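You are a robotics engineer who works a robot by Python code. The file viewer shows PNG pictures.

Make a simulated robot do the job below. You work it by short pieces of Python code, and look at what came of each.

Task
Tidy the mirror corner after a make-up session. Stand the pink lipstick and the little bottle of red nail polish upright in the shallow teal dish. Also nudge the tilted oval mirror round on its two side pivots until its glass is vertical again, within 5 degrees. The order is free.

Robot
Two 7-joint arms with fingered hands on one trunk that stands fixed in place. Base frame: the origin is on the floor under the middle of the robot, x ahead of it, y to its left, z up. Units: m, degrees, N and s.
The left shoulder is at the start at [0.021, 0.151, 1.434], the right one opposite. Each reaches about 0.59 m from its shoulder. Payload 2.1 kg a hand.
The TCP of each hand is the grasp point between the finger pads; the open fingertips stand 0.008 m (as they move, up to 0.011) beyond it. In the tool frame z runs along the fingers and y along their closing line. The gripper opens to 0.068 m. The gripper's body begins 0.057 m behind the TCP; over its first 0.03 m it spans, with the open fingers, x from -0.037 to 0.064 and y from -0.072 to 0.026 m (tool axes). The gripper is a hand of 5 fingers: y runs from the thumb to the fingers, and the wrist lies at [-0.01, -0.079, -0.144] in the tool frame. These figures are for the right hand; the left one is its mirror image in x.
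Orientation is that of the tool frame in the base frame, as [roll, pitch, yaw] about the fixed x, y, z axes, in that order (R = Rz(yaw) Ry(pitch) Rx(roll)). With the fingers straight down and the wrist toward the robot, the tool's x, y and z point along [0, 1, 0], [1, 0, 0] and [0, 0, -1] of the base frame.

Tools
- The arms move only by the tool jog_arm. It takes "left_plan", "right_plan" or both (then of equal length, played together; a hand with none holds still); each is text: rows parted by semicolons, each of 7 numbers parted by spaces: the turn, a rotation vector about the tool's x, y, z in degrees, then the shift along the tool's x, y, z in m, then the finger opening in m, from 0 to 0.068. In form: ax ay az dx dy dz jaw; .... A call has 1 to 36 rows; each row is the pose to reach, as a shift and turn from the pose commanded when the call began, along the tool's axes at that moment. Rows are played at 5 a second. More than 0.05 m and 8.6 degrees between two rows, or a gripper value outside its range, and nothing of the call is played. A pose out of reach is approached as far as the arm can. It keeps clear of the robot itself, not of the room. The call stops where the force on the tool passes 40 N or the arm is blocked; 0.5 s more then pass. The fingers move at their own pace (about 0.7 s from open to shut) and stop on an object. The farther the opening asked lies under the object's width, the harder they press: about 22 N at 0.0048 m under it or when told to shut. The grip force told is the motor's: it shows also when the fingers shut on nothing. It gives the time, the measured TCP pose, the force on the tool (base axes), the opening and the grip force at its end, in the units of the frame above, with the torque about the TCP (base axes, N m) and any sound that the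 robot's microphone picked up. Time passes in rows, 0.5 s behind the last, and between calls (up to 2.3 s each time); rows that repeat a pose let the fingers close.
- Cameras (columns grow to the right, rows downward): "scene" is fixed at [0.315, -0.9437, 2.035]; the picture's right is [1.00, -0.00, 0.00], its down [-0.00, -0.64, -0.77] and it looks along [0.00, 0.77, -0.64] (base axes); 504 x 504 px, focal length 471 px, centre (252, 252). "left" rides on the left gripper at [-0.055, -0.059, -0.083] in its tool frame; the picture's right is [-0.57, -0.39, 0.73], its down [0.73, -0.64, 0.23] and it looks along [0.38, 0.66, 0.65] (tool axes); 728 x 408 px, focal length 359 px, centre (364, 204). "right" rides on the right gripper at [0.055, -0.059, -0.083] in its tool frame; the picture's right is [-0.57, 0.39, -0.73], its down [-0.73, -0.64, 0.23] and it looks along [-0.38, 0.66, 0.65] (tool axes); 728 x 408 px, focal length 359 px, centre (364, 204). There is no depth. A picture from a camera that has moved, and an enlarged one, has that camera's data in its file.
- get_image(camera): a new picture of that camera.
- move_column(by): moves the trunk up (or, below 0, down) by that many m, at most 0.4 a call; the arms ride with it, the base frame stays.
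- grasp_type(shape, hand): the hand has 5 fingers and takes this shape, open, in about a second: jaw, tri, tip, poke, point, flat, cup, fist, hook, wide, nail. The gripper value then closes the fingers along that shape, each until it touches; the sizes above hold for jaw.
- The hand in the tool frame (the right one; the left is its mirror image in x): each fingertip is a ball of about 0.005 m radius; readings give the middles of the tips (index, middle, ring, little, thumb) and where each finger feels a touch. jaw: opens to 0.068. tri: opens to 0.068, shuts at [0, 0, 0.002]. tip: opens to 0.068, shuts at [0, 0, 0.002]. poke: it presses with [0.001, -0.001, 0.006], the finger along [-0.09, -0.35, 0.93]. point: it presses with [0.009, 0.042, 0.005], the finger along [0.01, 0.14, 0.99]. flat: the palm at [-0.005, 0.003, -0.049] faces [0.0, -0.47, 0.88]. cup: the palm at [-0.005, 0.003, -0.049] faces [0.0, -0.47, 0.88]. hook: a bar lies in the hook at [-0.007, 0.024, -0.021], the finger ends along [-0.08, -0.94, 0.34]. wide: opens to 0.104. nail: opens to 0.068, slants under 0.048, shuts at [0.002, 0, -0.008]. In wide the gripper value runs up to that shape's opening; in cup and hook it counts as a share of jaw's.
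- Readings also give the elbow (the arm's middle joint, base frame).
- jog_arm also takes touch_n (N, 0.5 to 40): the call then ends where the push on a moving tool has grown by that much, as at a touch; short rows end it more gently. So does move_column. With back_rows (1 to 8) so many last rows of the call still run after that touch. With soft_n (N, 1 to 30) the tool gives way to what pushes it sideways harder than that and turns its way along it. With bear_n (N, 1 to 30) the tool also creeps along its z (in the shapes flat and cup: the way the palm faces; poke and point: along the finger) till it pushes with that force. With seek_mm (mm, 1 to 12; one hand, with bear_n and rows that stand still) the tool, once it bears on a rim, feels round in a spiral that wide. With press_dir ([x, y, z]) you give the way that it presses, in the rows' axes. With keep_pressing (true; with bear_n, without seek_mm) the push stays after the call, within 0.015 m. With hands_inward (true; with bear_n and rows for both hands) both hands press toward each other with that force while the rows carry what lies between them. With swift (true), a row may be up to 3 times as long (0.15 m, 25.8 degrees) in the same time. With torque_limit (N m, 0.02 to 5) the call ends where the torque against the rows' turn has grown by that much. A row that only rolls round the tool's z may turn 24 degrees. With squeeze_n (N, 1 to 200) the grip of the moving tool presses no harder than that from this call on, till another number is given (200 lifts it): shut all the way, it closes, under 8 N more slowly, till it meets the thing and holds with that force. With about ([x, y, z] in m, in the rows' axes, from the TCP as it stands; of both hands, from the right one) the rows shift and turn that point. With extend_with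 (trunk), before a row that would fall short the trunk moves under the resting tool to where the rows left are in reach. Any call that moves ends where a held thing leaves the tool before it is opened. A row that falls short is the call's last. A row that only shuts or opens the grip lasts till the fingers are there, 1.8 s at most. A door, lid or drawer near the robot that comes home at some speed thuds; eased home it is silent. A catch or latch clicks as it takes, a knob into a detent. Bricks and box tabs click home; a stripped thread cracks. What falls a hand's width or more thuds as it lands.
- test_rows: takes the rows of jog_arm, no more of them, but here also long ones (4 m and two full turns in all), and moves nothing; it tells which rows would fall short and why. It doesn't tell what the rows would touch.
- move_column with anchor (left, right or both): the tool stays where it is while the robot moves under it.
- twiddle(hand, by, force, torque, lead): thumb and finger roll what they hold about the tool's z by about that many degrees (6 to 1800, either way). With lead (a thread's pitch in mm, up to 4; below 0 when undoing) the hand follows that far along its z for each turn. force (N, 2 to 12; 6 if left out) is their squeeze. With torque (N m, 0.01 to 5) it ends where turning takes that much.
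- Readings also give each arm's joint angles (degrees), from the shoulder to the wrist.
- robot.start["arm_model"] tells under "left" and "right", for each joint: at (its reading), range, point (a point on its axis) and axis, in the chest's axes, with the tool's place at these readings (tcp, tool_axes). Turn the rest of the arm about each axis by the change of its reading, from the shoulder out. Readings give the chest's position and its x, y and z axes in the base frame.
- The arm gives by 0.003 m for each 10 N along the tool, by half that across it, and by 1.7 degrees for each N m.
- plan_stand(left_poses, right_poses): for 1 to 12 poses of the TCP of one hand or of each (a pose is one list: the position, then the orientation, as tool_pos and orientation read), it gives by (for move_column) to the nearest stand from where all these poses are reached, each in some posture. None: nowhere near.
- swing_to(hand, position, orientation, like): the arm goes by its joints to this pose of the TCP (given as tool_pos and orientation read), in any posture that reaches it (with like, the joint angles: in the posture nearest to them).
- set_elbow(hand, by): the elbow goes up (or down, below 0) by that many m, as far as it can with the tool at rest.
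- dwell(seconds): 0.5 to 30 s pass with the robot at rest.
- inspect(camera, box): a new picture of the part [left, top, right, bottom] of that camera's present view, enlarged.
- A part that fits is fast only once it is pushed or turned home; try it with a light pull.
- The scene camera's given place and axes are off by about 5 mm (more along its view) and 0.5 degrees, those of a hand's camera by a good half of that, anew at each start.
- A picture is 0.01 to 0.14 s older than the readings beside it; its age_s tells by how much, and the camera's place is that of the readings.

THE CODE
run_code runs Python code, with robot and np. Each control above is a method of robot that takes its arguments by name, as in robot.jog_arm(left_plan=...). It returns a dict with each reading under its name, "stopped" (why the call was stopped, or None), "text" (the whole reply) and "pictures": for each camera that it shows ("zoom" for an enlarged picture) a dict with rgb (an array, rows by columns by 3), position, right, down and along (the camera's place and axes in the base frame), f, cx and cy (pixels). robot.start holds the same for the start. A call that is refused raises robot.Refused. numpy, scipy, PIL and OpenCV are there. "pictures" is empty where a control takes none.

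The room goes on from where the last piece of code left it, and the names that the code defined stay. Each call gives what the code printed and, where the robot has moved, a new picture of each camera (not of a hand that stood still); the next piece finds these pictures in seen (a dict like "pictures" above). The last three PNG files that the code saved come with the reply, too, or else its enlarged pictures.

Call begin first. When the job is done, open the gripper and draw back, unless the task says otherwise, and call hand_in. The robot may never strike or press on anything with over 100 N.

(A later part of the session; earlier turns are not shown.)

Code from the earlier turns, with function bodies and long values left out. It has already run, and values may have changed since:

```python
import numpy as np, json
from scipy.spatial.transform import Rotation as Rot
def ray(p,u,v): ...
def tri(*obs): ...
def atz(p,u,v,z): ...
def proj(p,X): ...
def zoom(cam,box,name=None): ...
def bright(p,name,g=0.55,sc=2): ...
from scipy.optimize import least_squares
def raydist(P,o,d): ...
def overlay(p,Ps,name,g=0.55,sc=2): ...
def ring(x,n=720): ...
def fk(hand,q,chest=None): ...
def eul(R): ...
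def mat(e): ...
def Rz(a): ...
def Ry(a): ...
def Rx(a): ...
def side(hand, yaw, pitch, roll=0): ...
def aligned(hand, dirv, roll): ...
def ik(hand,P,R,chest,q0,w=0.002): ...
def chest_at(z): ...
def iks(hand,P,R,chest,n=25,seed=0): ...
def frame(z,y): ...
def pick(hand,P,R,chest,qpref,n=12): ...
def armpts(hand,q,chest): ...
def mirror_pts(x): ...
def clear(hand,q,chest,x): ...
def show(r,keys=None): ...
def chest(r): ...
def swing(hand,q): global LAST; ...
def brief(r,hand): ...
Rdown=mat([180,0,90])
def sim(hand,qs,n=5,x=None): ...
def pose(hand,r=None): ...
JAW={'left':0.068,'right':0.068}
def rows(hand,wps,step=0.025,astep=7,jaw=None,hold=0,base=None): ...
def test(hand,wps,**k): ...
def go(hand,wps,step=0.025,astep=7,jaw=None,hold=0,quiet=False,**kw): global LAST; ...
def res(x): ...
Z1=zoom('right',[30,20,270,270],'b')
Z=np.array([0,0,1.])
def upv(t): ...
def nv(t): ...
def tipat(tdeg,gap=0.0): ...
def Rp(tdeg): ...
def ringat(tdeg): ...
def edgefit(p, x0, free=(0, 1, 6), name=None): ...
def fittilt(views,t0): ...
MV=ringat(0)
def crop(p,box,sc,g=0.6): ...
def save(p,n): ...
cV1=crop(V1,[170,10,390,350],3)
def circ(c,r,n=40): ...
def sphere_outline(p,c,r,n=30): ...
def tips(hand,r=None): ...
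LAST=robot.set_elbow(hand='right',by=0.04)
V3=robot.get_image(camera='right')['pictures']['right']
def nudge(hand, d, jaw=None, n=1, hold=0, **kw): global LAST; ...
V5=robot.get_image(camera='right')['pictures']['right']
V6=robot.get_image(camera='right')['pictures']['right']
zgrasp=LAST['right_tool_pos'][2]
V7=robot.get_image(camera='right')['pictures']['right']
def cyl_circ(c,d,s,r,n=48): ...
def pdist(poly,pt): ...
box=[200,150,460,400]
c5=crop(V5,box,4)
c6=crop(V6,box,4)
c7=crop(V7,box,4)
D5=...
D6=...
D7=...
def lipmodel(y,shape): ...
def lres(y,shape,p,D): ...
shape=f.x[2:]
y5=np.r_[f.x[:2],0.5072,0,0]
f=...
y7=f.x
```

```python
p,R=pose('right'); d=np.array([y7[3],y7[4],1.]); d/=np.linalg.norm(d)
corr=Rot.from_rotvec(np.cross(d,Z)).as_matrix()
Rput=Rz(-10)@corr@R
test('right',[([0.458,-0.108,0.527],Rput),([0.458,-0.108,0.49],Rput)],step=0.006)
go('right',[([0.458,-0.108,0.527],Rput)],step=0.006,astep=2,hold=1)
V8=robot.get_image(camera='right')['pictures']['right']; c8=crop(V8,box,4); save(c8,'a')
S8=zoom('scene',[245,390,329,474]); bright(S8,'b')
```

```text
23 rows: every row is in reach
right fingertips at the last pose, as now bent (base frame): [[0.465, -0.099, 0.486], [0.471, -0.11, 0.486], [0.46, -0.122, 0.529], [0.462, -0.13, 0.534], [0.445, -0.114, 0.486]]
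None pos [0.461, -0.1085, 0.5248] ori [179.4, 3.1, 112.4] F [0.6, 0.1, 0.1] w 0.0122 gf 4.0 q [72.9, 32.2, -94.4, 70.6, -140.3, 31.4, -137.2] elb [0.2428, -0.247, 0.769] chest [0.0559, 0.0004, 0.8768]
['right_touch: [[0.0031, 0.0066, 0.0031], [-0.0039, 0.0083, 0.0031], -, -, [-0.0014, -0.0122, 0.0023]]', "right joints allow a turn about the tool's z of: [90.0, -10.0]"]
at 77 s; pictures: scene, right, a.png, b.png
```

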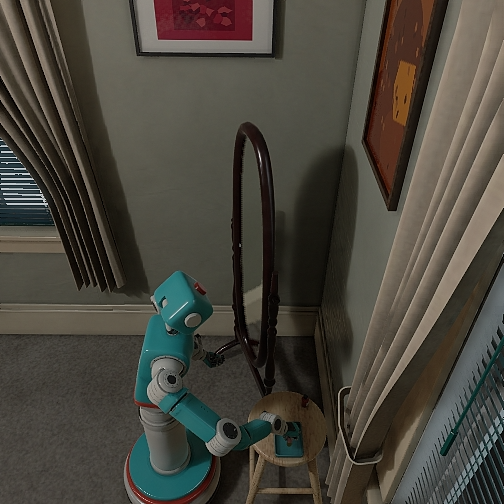

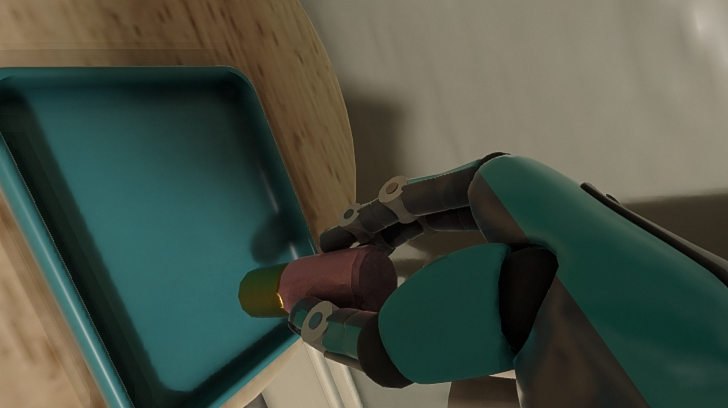

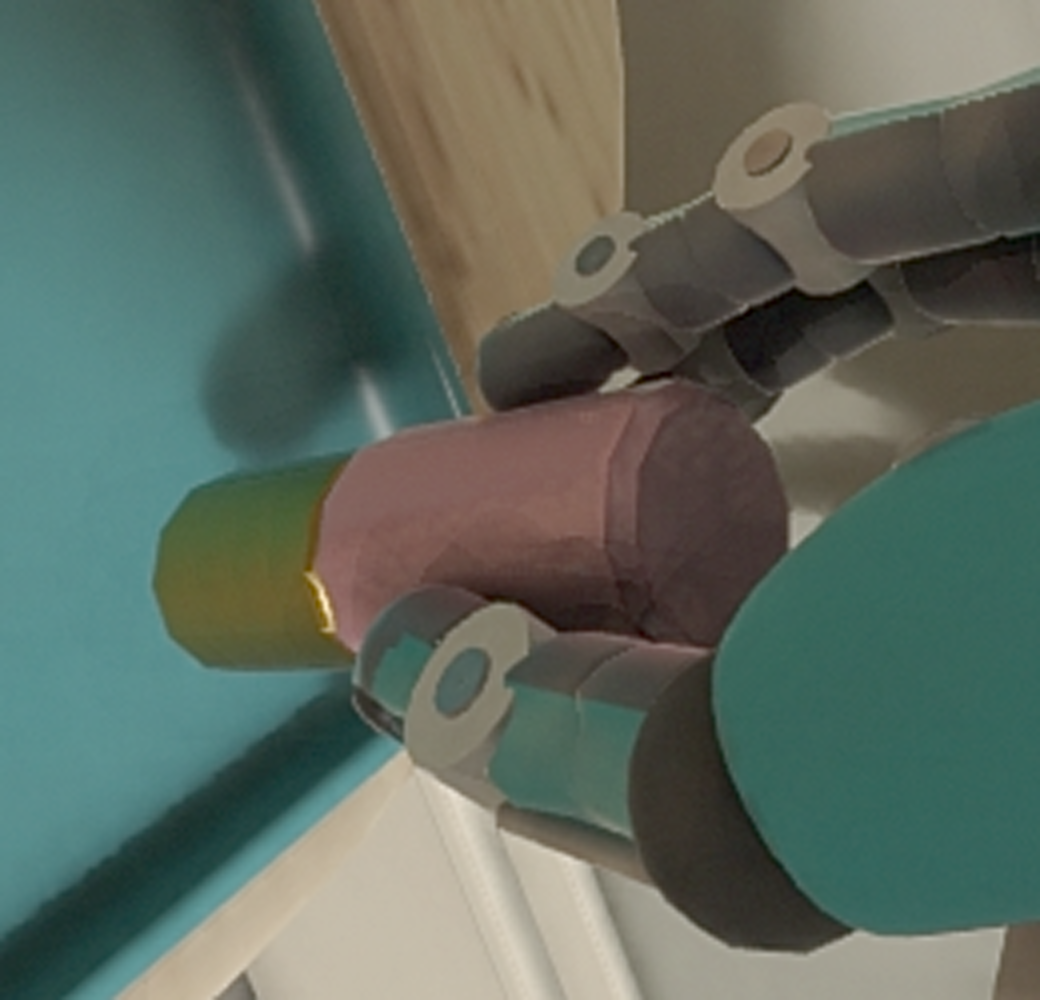

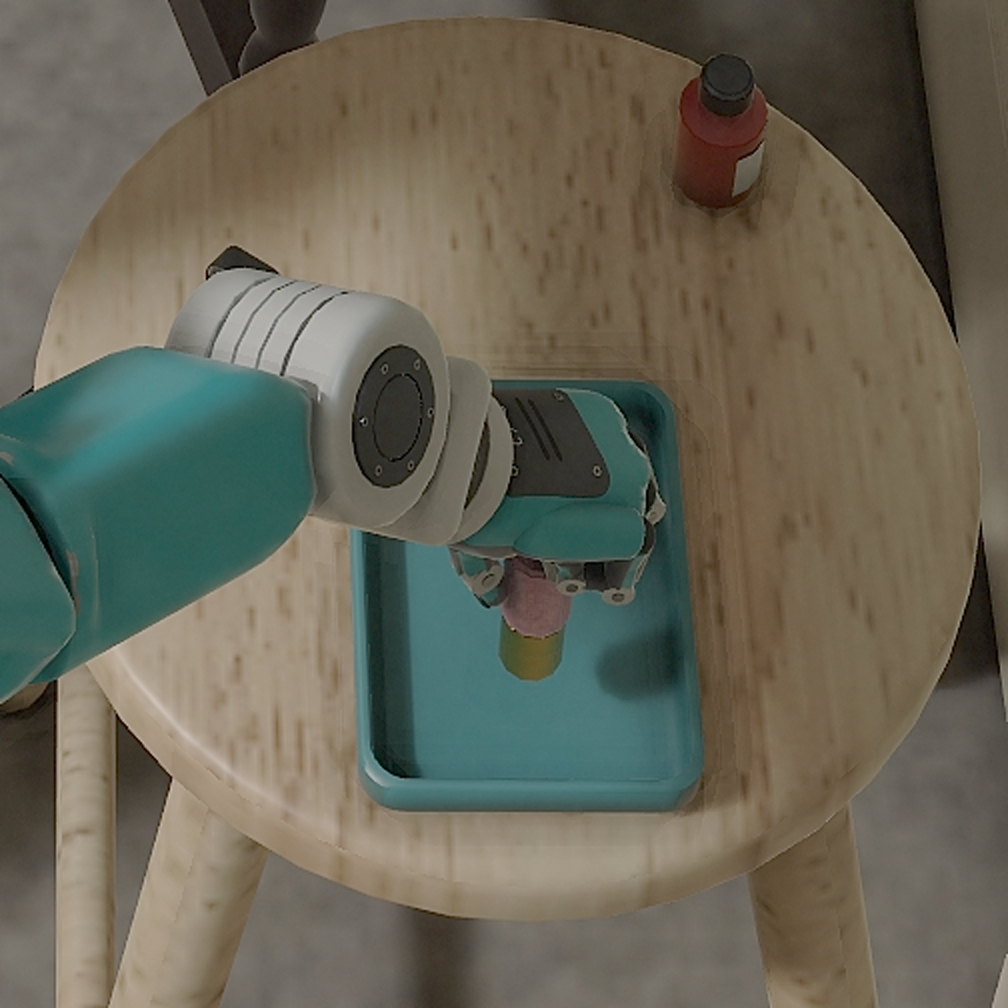

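```python
p,R=pose('right')
nudge('right',[-0.002,0.001,0.504-p[2]],n=7,touch_n=2)
if LAST['stopped'] is None:
    nudge('right',[0,0,-0.012],n=20,touch_n=1.2)
LAST=robot.dwell(seconds=1); print(LAST['right_mean force'],LAST['right_tool_pos'],zgrasp)
V9=robot.get_image(camera='right')['pictures']['right']; c9=crop(V9,box,4); save(c9,'a')
S9=zoom('scene',[245,390,329,474]); bright(S9,'b')
```

```text
None pos [0.4585, -0.1071, 0.5044] ori [179.4, 3.2, 112.5] F [0.3, -0.1, -0.3] w 0.0131 gf 3.9 q [70.1, 29.4, -94.5, 64.9, -141.9, 27.8, -137.0] elb [0.2368, -0.2341, 0.7569] chest [0.0559, 0.0005, 0.8768]
['right_touch: [[0.0054, 0.006, 0.0036], [-0.004, 0.0081, 0.003], -, -, [-0.0001, -0.0117, 0.0021]]']
stopped in row 15 (right hand): the force on the tool changed by as much as was asked; the commanded pose now lies on the row's line, as far along as the tool got pos [0.4572, -0.1058, 0.4966] ori [179.4, 3.2, 112.5] F [0.4, -0.4, 0.7] w 0.0122 gf 3.3 q [69.1, 28.1, -94.7, 62.2, -142.2, 26.2, -137.1] elb [0.2384, -0.2308, 0.7571] chest [0.0558, 0.0005, 0.8768]
['right_touch: [[0.0035, 0.0062, 0.0033], [-0.0043, 0.0083, 0.0034], -, -, [-0.0002, -0.0116, 0.0022]]', "stopped in row 15 (right hand): the force on the tool changed by as much as was asked; the commanded pose now lies on the row's line, as far along as the tool got"]
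[0.43, -0.17, 0.37] [0.4571, -0.106, 0.4965] 0.4933
at 84 s; pictures: scene, right, a.png, b.png
```

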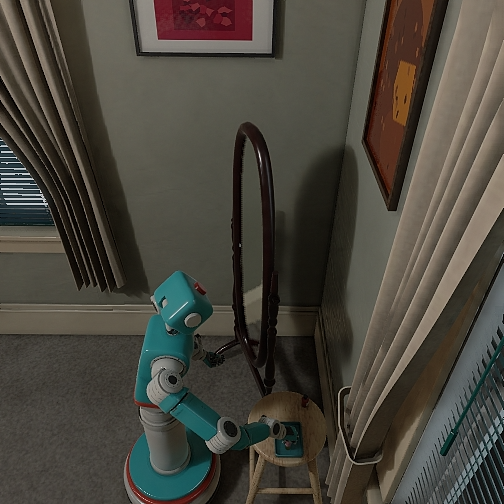

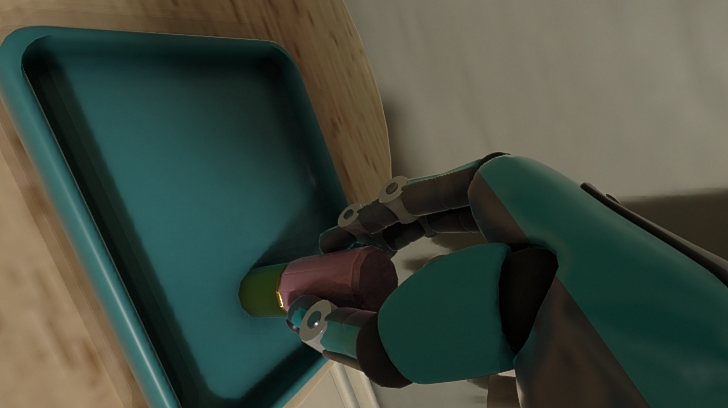

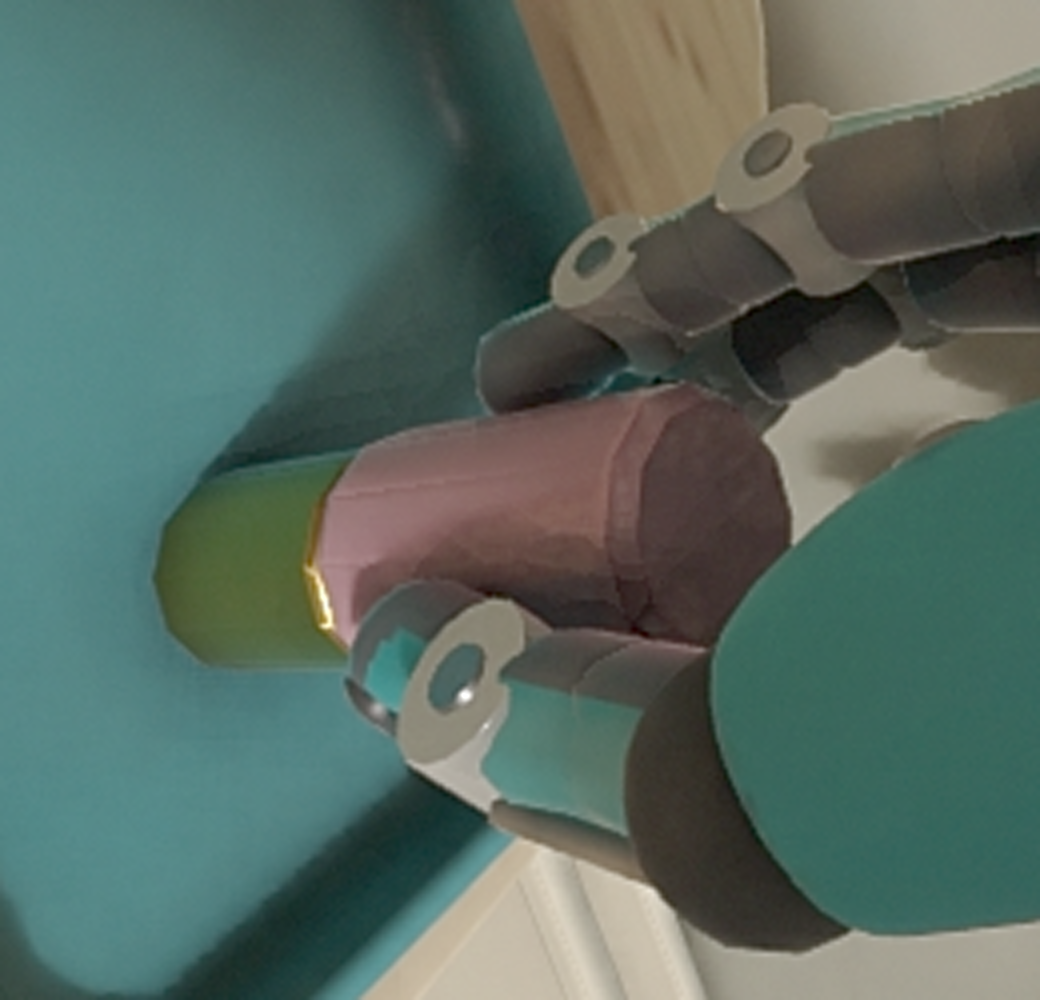

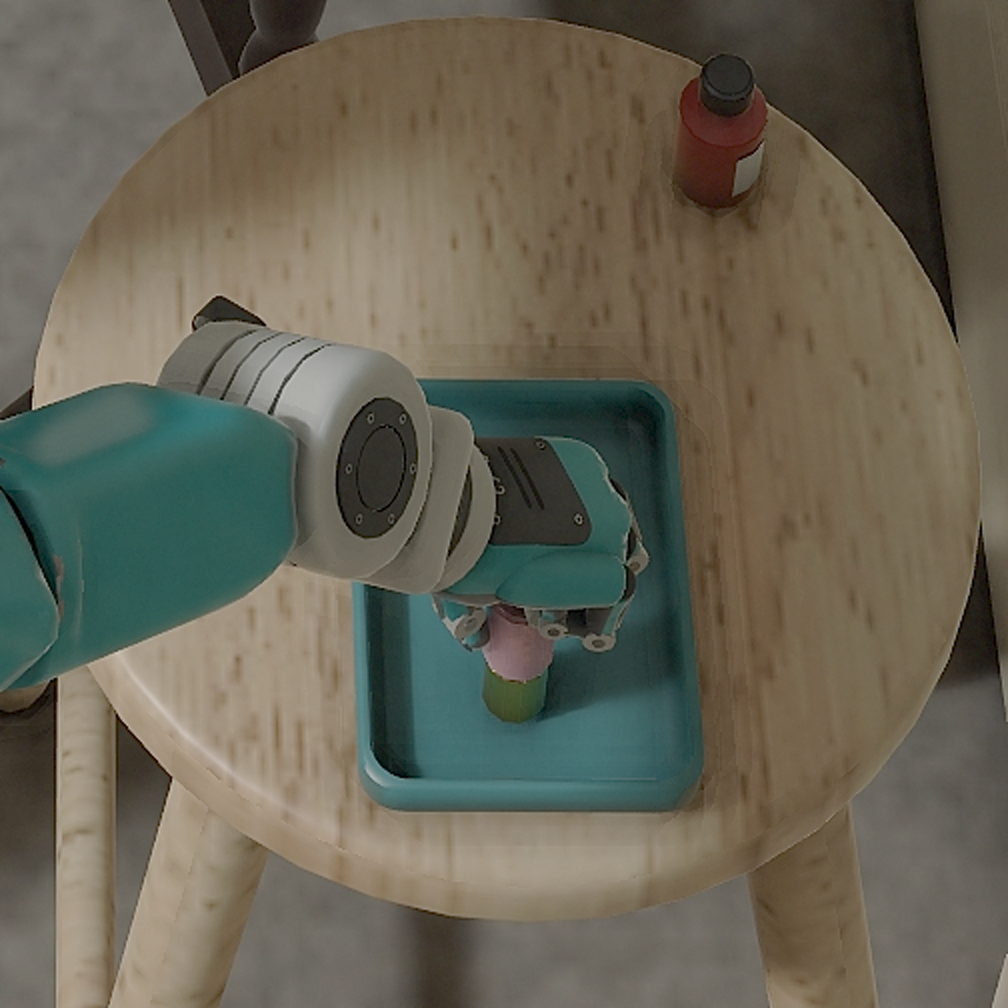

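```python
def opengrad(hand,ws):
    global LAST
    LAST=robot.jog_arm(**{hand+'_plan':'; '.join('0 0 0 0 0 0 %.4f'%w for w in ws)}); JAW[hand]=ws[-1]; brief(LAST,hand)
    print([l for l in LAST['text'].split('\n') if 'touch' in l or 'sound' in l])
opengrad('right',[0.017,0.021,0.025,0.030,0.036,0.042,0.042])
V10=robot.get_image(camera='right')['pictures']['right']; save(crop(V10,box,4),'a')
if 'right_touch' not in LAST:
    nudge('right',[0,0,0.05],n=10)
```

```text
None pos [0.4571, -0.1059, 0.4965] ori [179.4, 3.1, 112.5] F [-0.4, 0.7, -0.2] w 0.044 gf 0.0 q [69.0, 28.1, -94.6, 62.3, -142.3, 26.2, -137.1] elb [0.2364, -0.2271, 0.7545] chest [0.0559, 0.0005, 0.8768]
[]
None pos [0.4561, -0.1055, 0.5453] ori [179.4, 3.1, 112.5] F [0.7, -0.1, -0.5] w 0.044 gf 0.0 q [75.1, 35.5, -93.6, 78.4, -140.7, 36.3, -135.5] elb [0.2371, -0.2556, 0.7824] chest [0.0559, 0.0004, 0.8768]
at 89 s; pictures: scene, right, a.png
```

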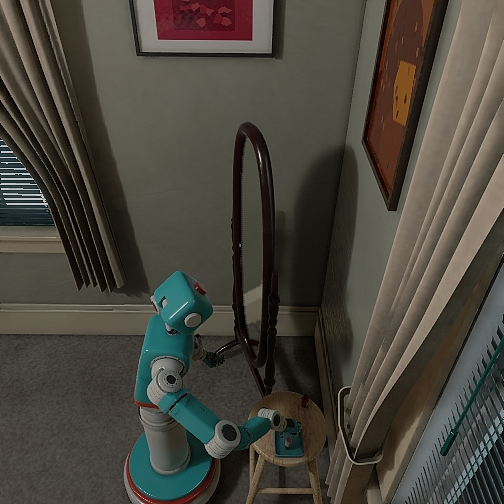

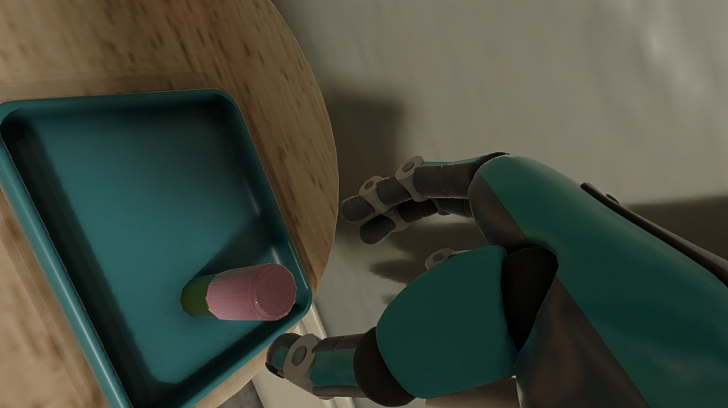

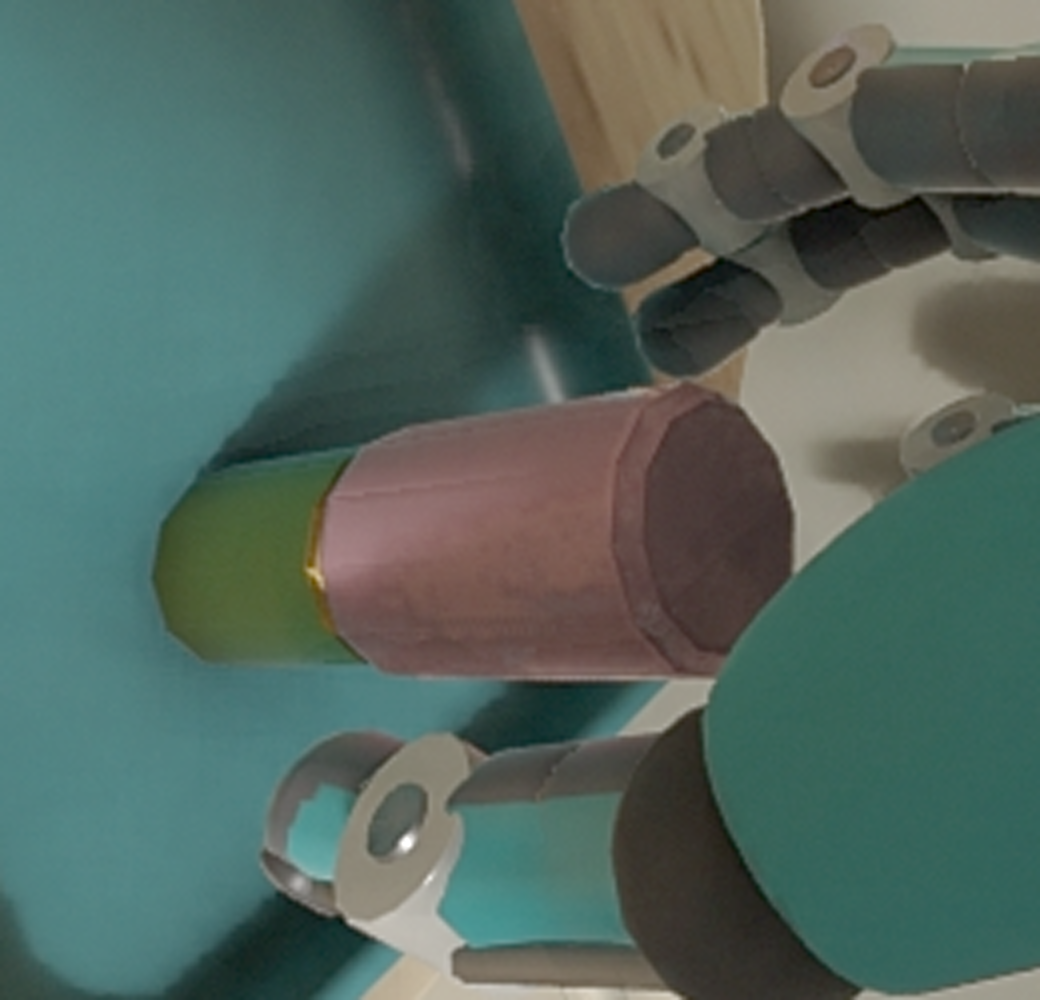

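```python
go('right',[([0.44,-0.13,0.60],Rz(18)@Rdown),([0.38,-0.23,0.70],Rz(15)@Rdown)],step=0.02)
low=([0.074,0.0,0.763],Ry(18.5).T.tolist())
print(low[1],LAST['chest axes'])
pol=np.array([0.5243,0.0656,0.475])
for tilt in (0,10,20):
    for P in (pol,pol+[0,0,0.05],np.array([0.457,-0.05,0.48])):
        for yw in (-15,):
            q=pick('left',P,Rz(yw)@Ry(-tilt)@Rdown,low,[40,25,-40,60,20,-50,0],1)
            print('L',tilt,P,(q[0].round(0),round(clear('left',q[0],low,MV),3)) if q else None)
for tilt in (15,25,35):
    q=pick('right',pol,Rz(25)@Ry(-tilt)@Rdown,low,LAST['right_joint angles'],2)
    print('R',tilt,[v.round(0) for v in q])
```

```text
None pos [0.3806, -0.2301, 0.7032] ori [-180.0, 0.1, 104.7] F [-0.4, 0.1, -0.7] w 0.044 gf 0.0 q [92.5, 81.3, -84.6, 119.0, -111.5, 52.6, -150.5] elb [0.1274, -0.3632, 0.8642] chest [0.0549, -0.0015, 0.8762]
["right joints allow a turn about the tool's z of: [330.0, -10.0]"]
[[0.9483236552061993, 0.0, -0.31730465640509214], [0.0, 1.0, 0.0], [0.31730465640509214, 0.0, 0.9483236552061993]] [[0.9721, 0.0001, -0.2348], [0.0, 1.0, 0.0004], [0.2348, -0.0004, 0.9721]]
L 0 [0.5243 0.0656 0.475 ] (array([ 65.,  10., -38.,  58.,  25., -58.,  12.]), np.float64(0.02))
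L 0 [0.5243 0.0656 0.525 ] (array([ 68.,  11., -36.,  68.,  27., -69.,  14.]), np.float64(0.016))
L 0 [ 0.457 -0.05   0.48 ] (array([ 56.,  -3., -46.,  74.,   6., -72.,  32.]), np.float64(0.111))
L 10 [0.5243 0.0656 0.475 ] (array([ 58.,  13., -38.,  68.,  20., -50.,  17.]), np.float64(0.02))
L 10 [0.5243 0.0656 0.525 ] (array([ 61.,  15., -36.,  78.,  22., -61.,  18.]), np.float64(0.016))
L 10 [ 0.457 -0.05   0.48 ] (array([ 50.,  -0., -46.,  82.,  -3., -64.,  36.]), np.float64(0.118))
L 20 [0.5243 0.0656 0.475 ] (array([ 52.,  16., -37.,  74.,  13., -39.,  23.]), np.float64(0.022))
L 20 [0.5243 0.0656 0.525 ] (array([ 55.,  18., -36.,  84.,  16., -51.,  22.]), np.float64(0.02))
L 20 [ 0.457 -0.05   0.48 ] (array([ 44.,   2., -47.,  86., -14., -55.,  41.]), np.float64(0.126))
R 15 [array([  85.,   -3.,  -97.,   43., -148.,   28., -122.]), array([ 78.,  -3., -80.,  43.,  26., -31.,  45.])]
R 25 [array([ 73.,   1., -79.,  51.,   0., -27.,  66.])]
R 35 [array([ 69.,   2., -78.,  51., -32., -24.,  92.])]
at 92 s; pictures: scene, right
```

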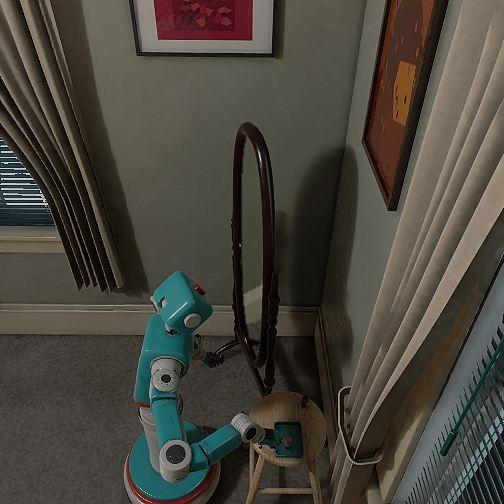

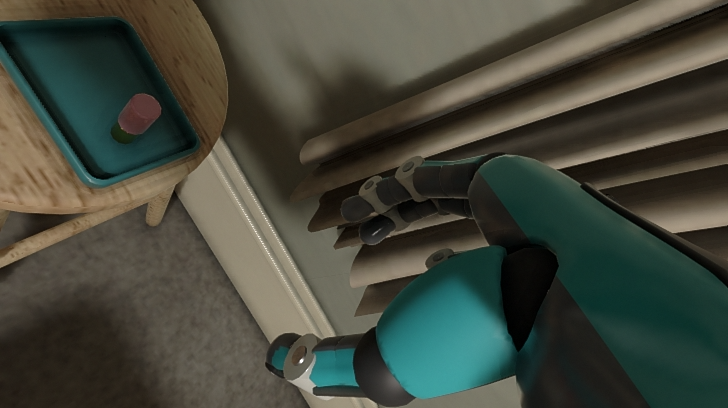

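```python
LAST=robot.move_column(by=-0.11); brief(LAST,'left'); brief(LAST,'right'); print(LAST['chest axes'],LAST['trunk travel left (down, up)'])
for tilt,yw in ((5,25),(10,25),(10,15),(14,20)):
    Rt=Rz(yw)@Ry(-tilt)@Rdown
    print(tilt,yw); test('right',[([0.44,-0.06,0.60],Rt),([0.5243,0.0656,0.535],Rt),([0.5243,0.0656,0.477],Rt)],step=0.02)
cP=crop(V7,[330,0,450,90],7); save(cP,'a'); cP2=crop(V3,[320,0,440,90],7); save(cP2,'b')
```

```text
None pos [0.2119, 0.2207, 0.4291] ori [-99.9, 0.4, -72.8] F [-0.1, -0.3, 0.1] w 0.0001 gf 10.2 q [-30.2, 50.5, -30.5, 128.5, -46.9, -59.3, -82.2] elb [-0.0054, 0.3104, 0.646] chest [0.0784, 0.0, 0.7648]
None pos [0.3798, -0.2305, 0.593] ori [-179.9, 0.0, 104.7] F [0.1, 0.7, 0.0] w 0.044 gf 0.1 q [64.8, 85.4, -49.4, 125.7, -112.6, 55.5, -149.9] elb [0.1289, -0.3656, 0.7427] chest [0.0784, 0.0, 0.7648]
[[0.9416, 0.0001, -0.3368], [0.0, 1.0, 0.0004], [0.3368, -0.0004, 0.9416]] [-0.005, 0.898]
5 25
22 rows: every row is in reach
right fingertips at the last pose, as now bent (base frame): [[0.546, 0.082, 0.475], [0.551, 0.072, 0.475], [0.526, 0.048, 0.511], [0.527, 0.04, 0.516], [0.502, 0.055, 0.471]]
10 25
22 rows: every row is in reach
right fingertips at the last pose, as now bent (base frame): [[0.546, 0.082, 0.477], [0.551, 0.072, 0.477], [0.523, 0.047, 0.51], [0.524, 0.038, 0.515], [0.502, 0.055, 0.469]]
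10 15
22 rows: every row is in reach
right fingertips at the last pose, as now bent (base frame): [[0.548, 0.078, 0.477], [0.552, 0.067, 0.477], [0.52, 0.048, 0.51], [0.519, 0.039, 0.515], [0.501, 0.059, 0.469]]
14 20
22 rows: every row is in reach
right fingertips at the last pose, as now bent (base frame): [[0.547, 0.08, 0.479], [0.551, 0.07, 0.479], [0.519, 0.046, 0.51], [0.519, 0.038, 0.514], [0.502, 0.057, 0.467]]
at 94 s; pictures: scene, right, left, a.png, b.png
```

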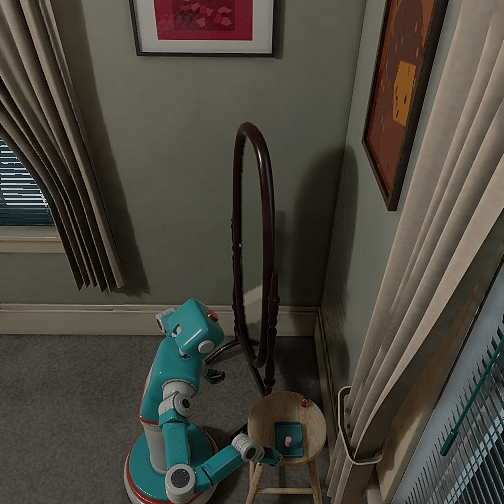

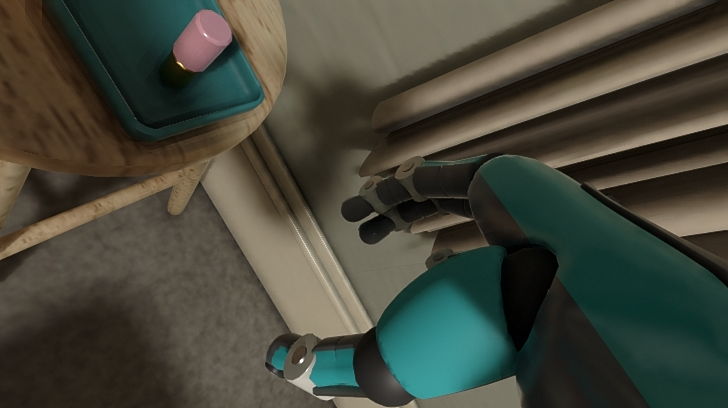

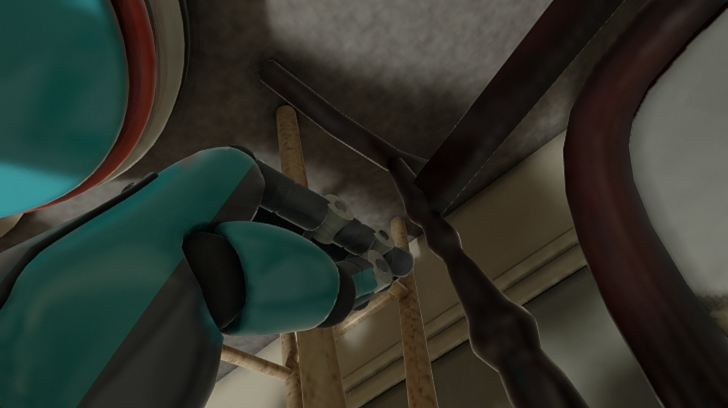

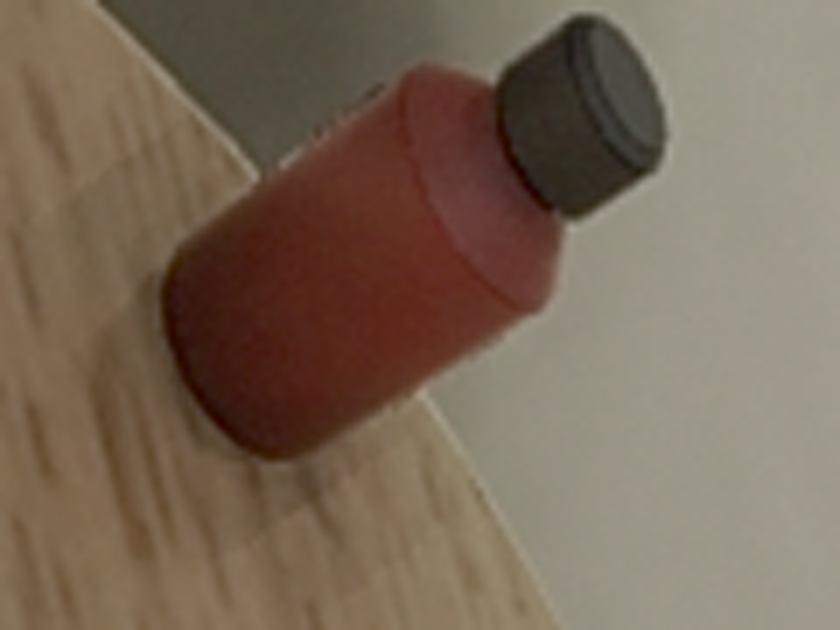

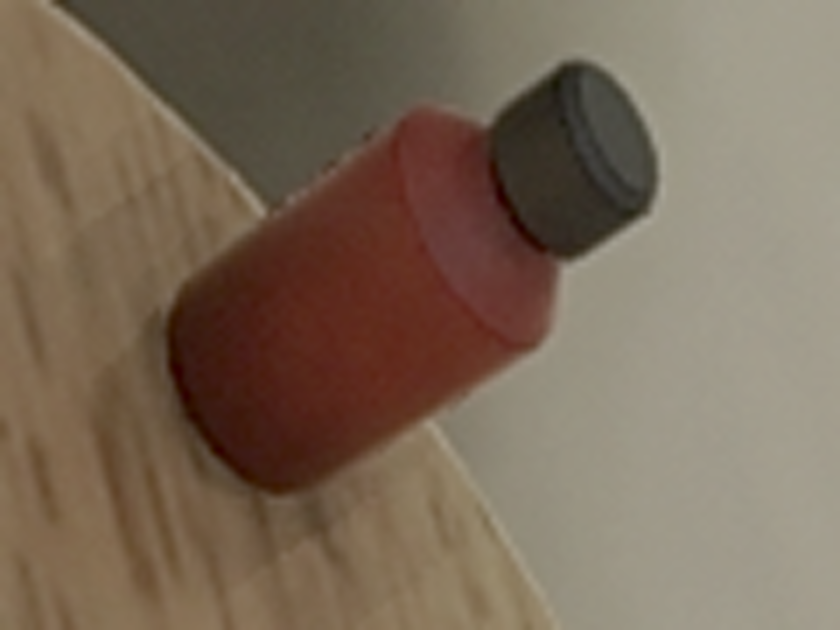

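```python
Rt=Rz(25)@Ry(-7)@Rdown
go('right',[([0.43,-0.08,0.60],Rt),([0.50,0.045,0.575],Rt)],step=0.015,astep=4,jaw=0.056,touch_n=5)
W1=robot.get_image(camera='right')['pictures']['right']
go('right',[([0.524,0.066,0.532],Rt)],step=0.006,hold=1,touch_n=3)
W2=robot.get_image(camera='right')['pictures']['right']
cW1=crop(W1,[180,100,380,300],5); cW2=crop(W2,[180,150,440,400],4); save(cW1,'a'); save(cW2,'b')
print(clear('right',np.array(LAST['right_joint angles']),chest(LAST),MV))
```

```text
None pos [0.5009, 0.0456, 0.574] ori [173.1, 0.5, 115.0] F [1.4, -0.4, -0.1] w 0.0574 gf 0.1 q [86.2, 10.7, -68.7, 78.9, -143.4, 65.5, -140.4] elb [0.3003, -0.1672, 0.6853] chest [0.0779, 0.0015, 0.7669]
["right joints allow a turn about the tool's z of: [70.0, -20.0]"]
None pos [0.5232, 0.0673, 0.5321] ori [172.8, -0.4, 115.1] F [-0.1, -0.2, -0.1] w 0.0574 gf 0.1 q [87.4, 1.7, -76.5, 57.1, -140.4, 50.2, -142.1] elb [0.2977, -0.1304, 0.6848] chest [0.0779, 0.0016, 0.7668]
["right joints allow a turn about the tool's z of: [50.0, -10.0]"]
0.08513809265288469
at 109 s; pictures: scene, right, a.png, b.png
```

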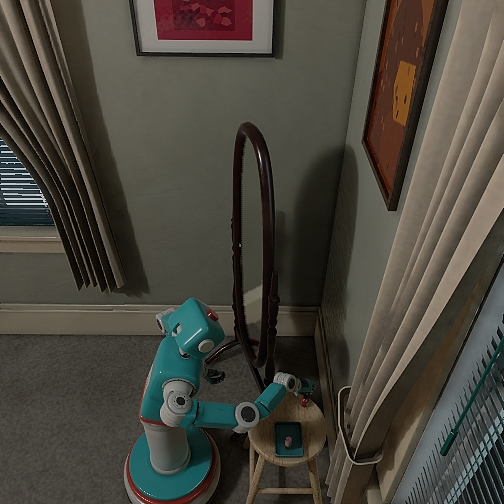

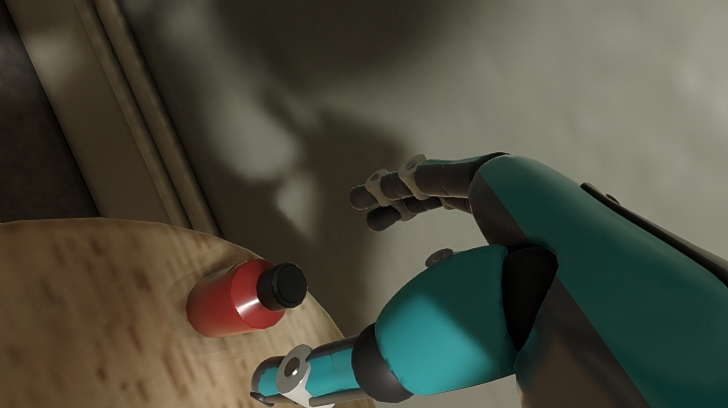

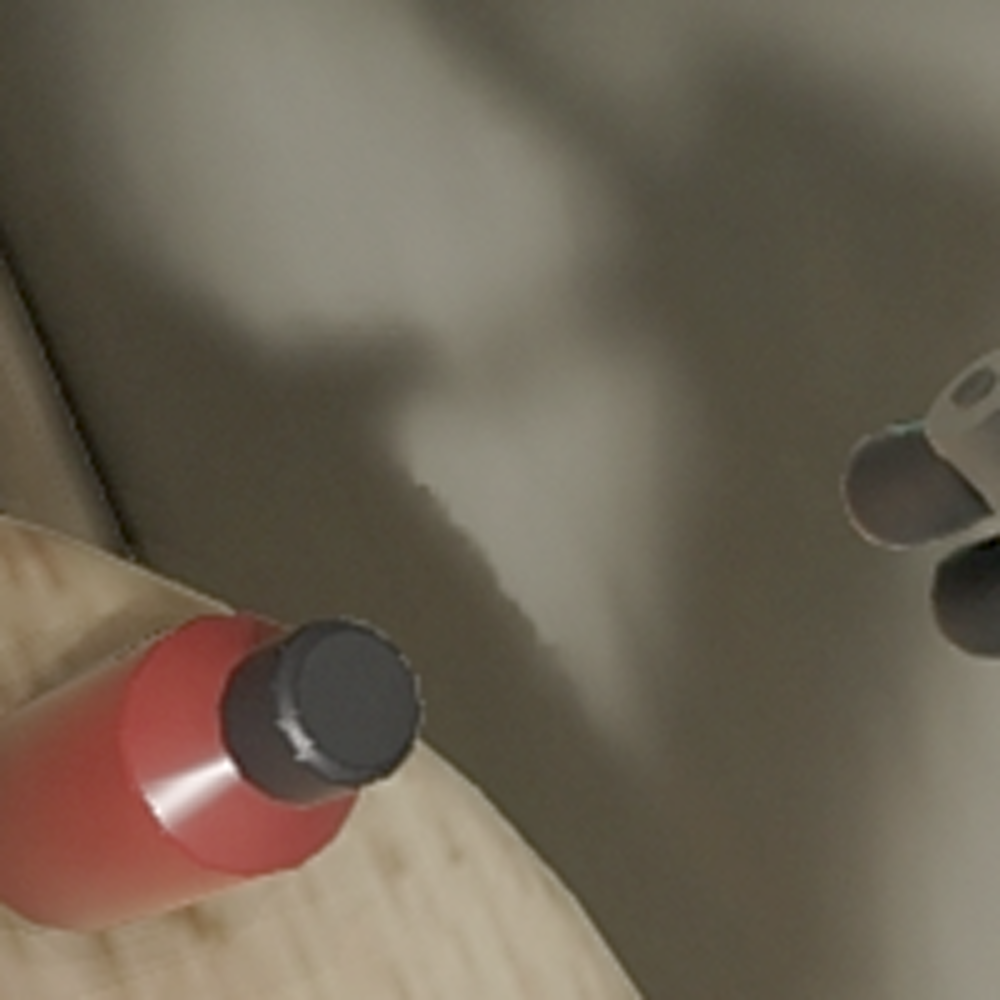

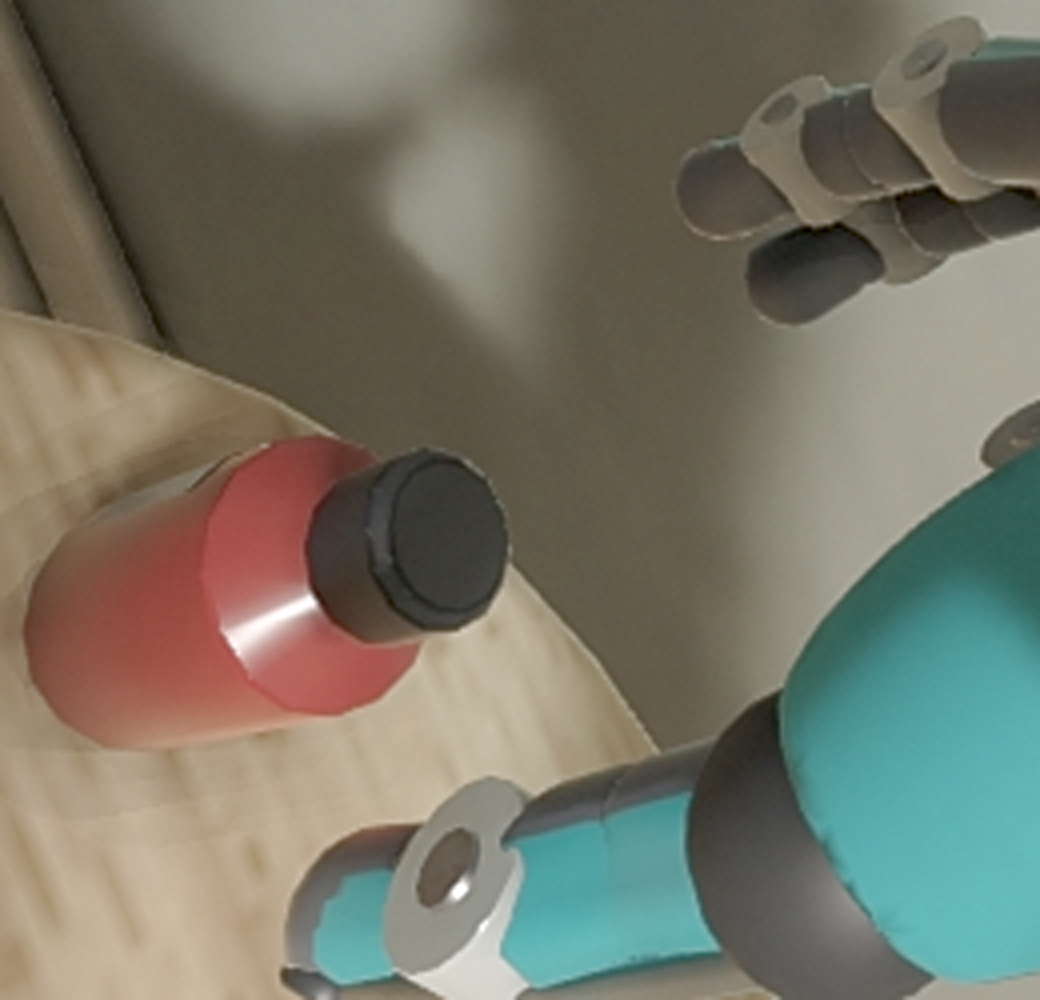

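```python
ptop,e=tri((cW1,357,696),(cW2,448,536),(cV1,383,80),(cP,625,88),(cP2,618,135),(Z1,260,38)); print(ptop,e)
def polmodel(y,shape):
    c=y[:3]; d=np.array([y[3],y[4],1.]); d/=np.linalg.norm(d); L,Lm,rb,rt=shape
    return dict(base=cyl_circ(c,d,-L,rb),mid=cyl_circ(c,d,-Lm,rb),top=cyl_circ(c,d,0,rt))
def pres(y,shape,p,D):
    m=polmodel(y,shape); return np.array([pdist(proj(p,m[k]),np.array(pt)) for k in D for pt in D[k]])
DW2=dict(base=[(24,635),(40,575),(33,690),(65,728),(110,748)],mid=[(202,560),(212,505),(245,460),(295,436),(215,625),(255,685),(330,715),(385,698),(415,660)],top=[(390,530),(400,478),(435,455),(480,478),(506,545),(490,595),(450,612),(408,588)])
DP=dict(base=[(163,300),(185,380),(235,440),(280,460)],mid=[(402,95),(420,170),(470,265),(530,310)],top=[(588,35),(603,110),(648,155),(665,120),(640,50)])
DW1=dict(mid=[(122,720),(140,660),(190,620),(135,790),(185,855),(250,876),(320,850)],top=[(296,690),(310,645),(350,625),(400,655),(419,715),(400,755),(360,770),(315,745)])
f=least_squares(lambda v:np.r_[pres(np.r_[v[:3],0,0],v[3:],cW2,DW2)/4,pres(np.r_[v[:3],0,0],v[3:],cP,DP)/14,pres(np.r_[v[:3],0,0],v[3:],cW1,DW1)/10],[*ptop,0.055,0.02,0.0135,0.007],x_scale=0.001)
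print(f.x,f.fun.round(1)); pshape=f.x[3:]; yp=np.r_[f.x[:3],0,0]
overlay(cW2,[(v,(255,255,0)) for v in polmodel(yp,pshape).values()],'a',g=1,sc=1)
```

```text
[0.5275 0.0656 0.5026] [0.0012, 0.0014, 0.0018, 0.0022, 0.0007, 0.0026]
[0.529  0.0658 0.5032 0.0525 0.0184 0.014  0.0072] [0.4 1.5 0.8 0.4 0.2 0.1 0.6 0.1 0.6 0.6 0.6 0.  0.7 0.3 0.8 0.5 0.8 0.5
 0.3 0.  0.2 0.2 0.3 0.4 0.5 0.4 0.8 0.8 0.2 0.6 0.8 0.2 0.8 0.5 0.3 0.7
 0.8 0.2 0.6 0.7 0.2 0.6 0.3 0.3 0.2 0.4 0.5 0.4 0.2 0.5]
at 109 s; pictures: a.png
```

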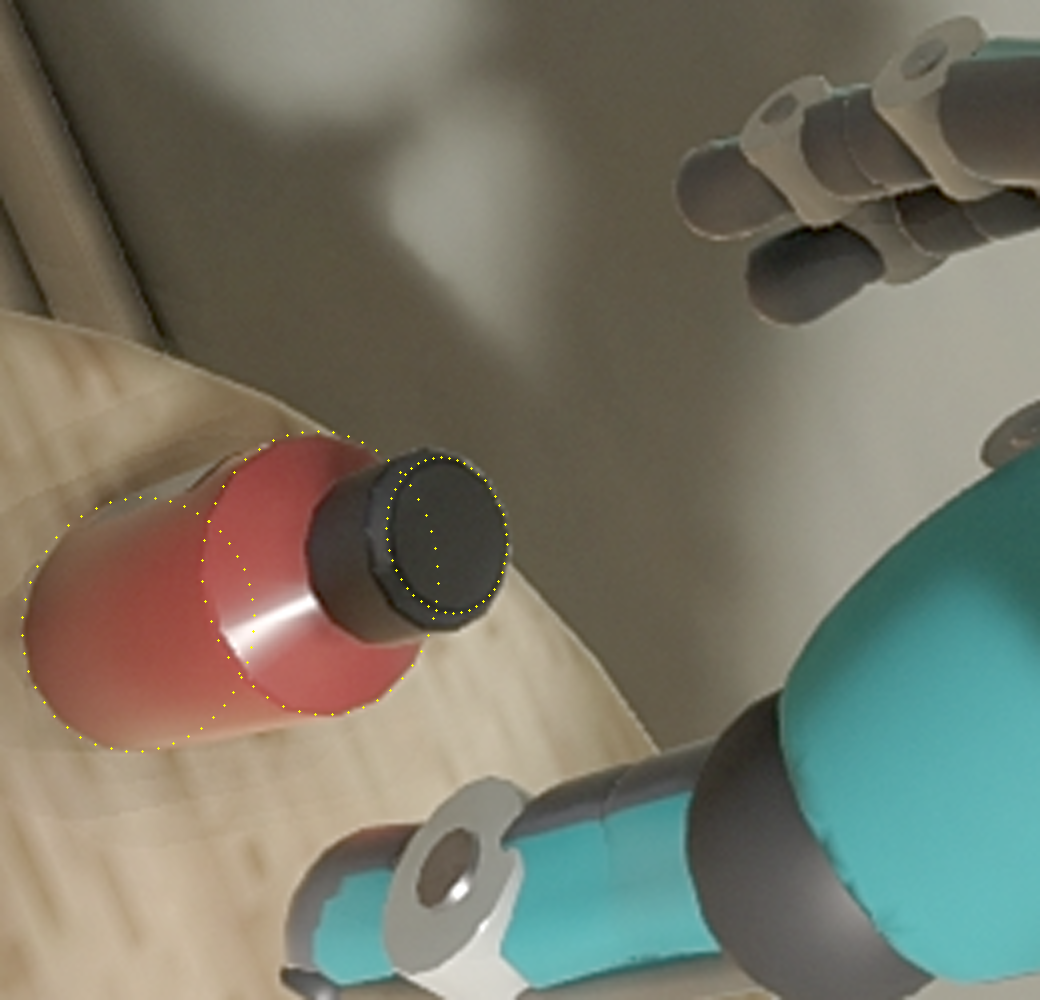

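```python
gp=np.array([0.5297,0.068,0.478])
r=test('right',[(gp+[0,0,0.045],Rt),(gp,Rt)],step=0.005)
print(pick('right',gp,Rt,chest(LAST),LAST['right_joint angles'],1))
if 'every row is in reach' in r['text']:
    go('right',[(gp+[0,0,0.045],Rt),(gp+[0,0,0.012],Rt)],step=0.004,hold=1,touch_n=2)
    W3=robot.get_image(camera='right')['pictures']['right']; cW3=crop(W3,box,4)
    overlay(cW3,[(v,(255,255,0)) for v in polmodel(yp,pshape).values()],'a',g=1,sc=1)
    S10=zoom('scene',[262,365,346,449]); bright(S10,'b')
```

```text
12 rows: every row is in reach
right fingertips at the last pose, as now bent (base frame): [[0.557, 0.085, 0.478], [0.562, 0.075, 0.478], [0.53, 0.049, 0.513], [0.531, 0.04, 0.518], [0.5, 0.052, 0.472]]
[array([  85.6397,  -12.6116,  -86.3586,   23.3516, -125.7699,   30.2717,
       -154.9027])]
None pos [0.5307, 0.0657, 0.4898] ori [173.2, 0.2, 115.0] F [-1.6, 0.2, 0.6] w 0.0574 gf 0.1 q [87.0, -4.6, -85.8, 40.3, -134.0, 37.4, -144.5] elb [0.294, -0.1076, 0.6798] chest [0.078, 0.0017, 0.7666]
["right joints allow a turn about the tool's z of: [30.0, -10.0]"]
at 113 s; pictures: scene, right, a.png, b.png
```

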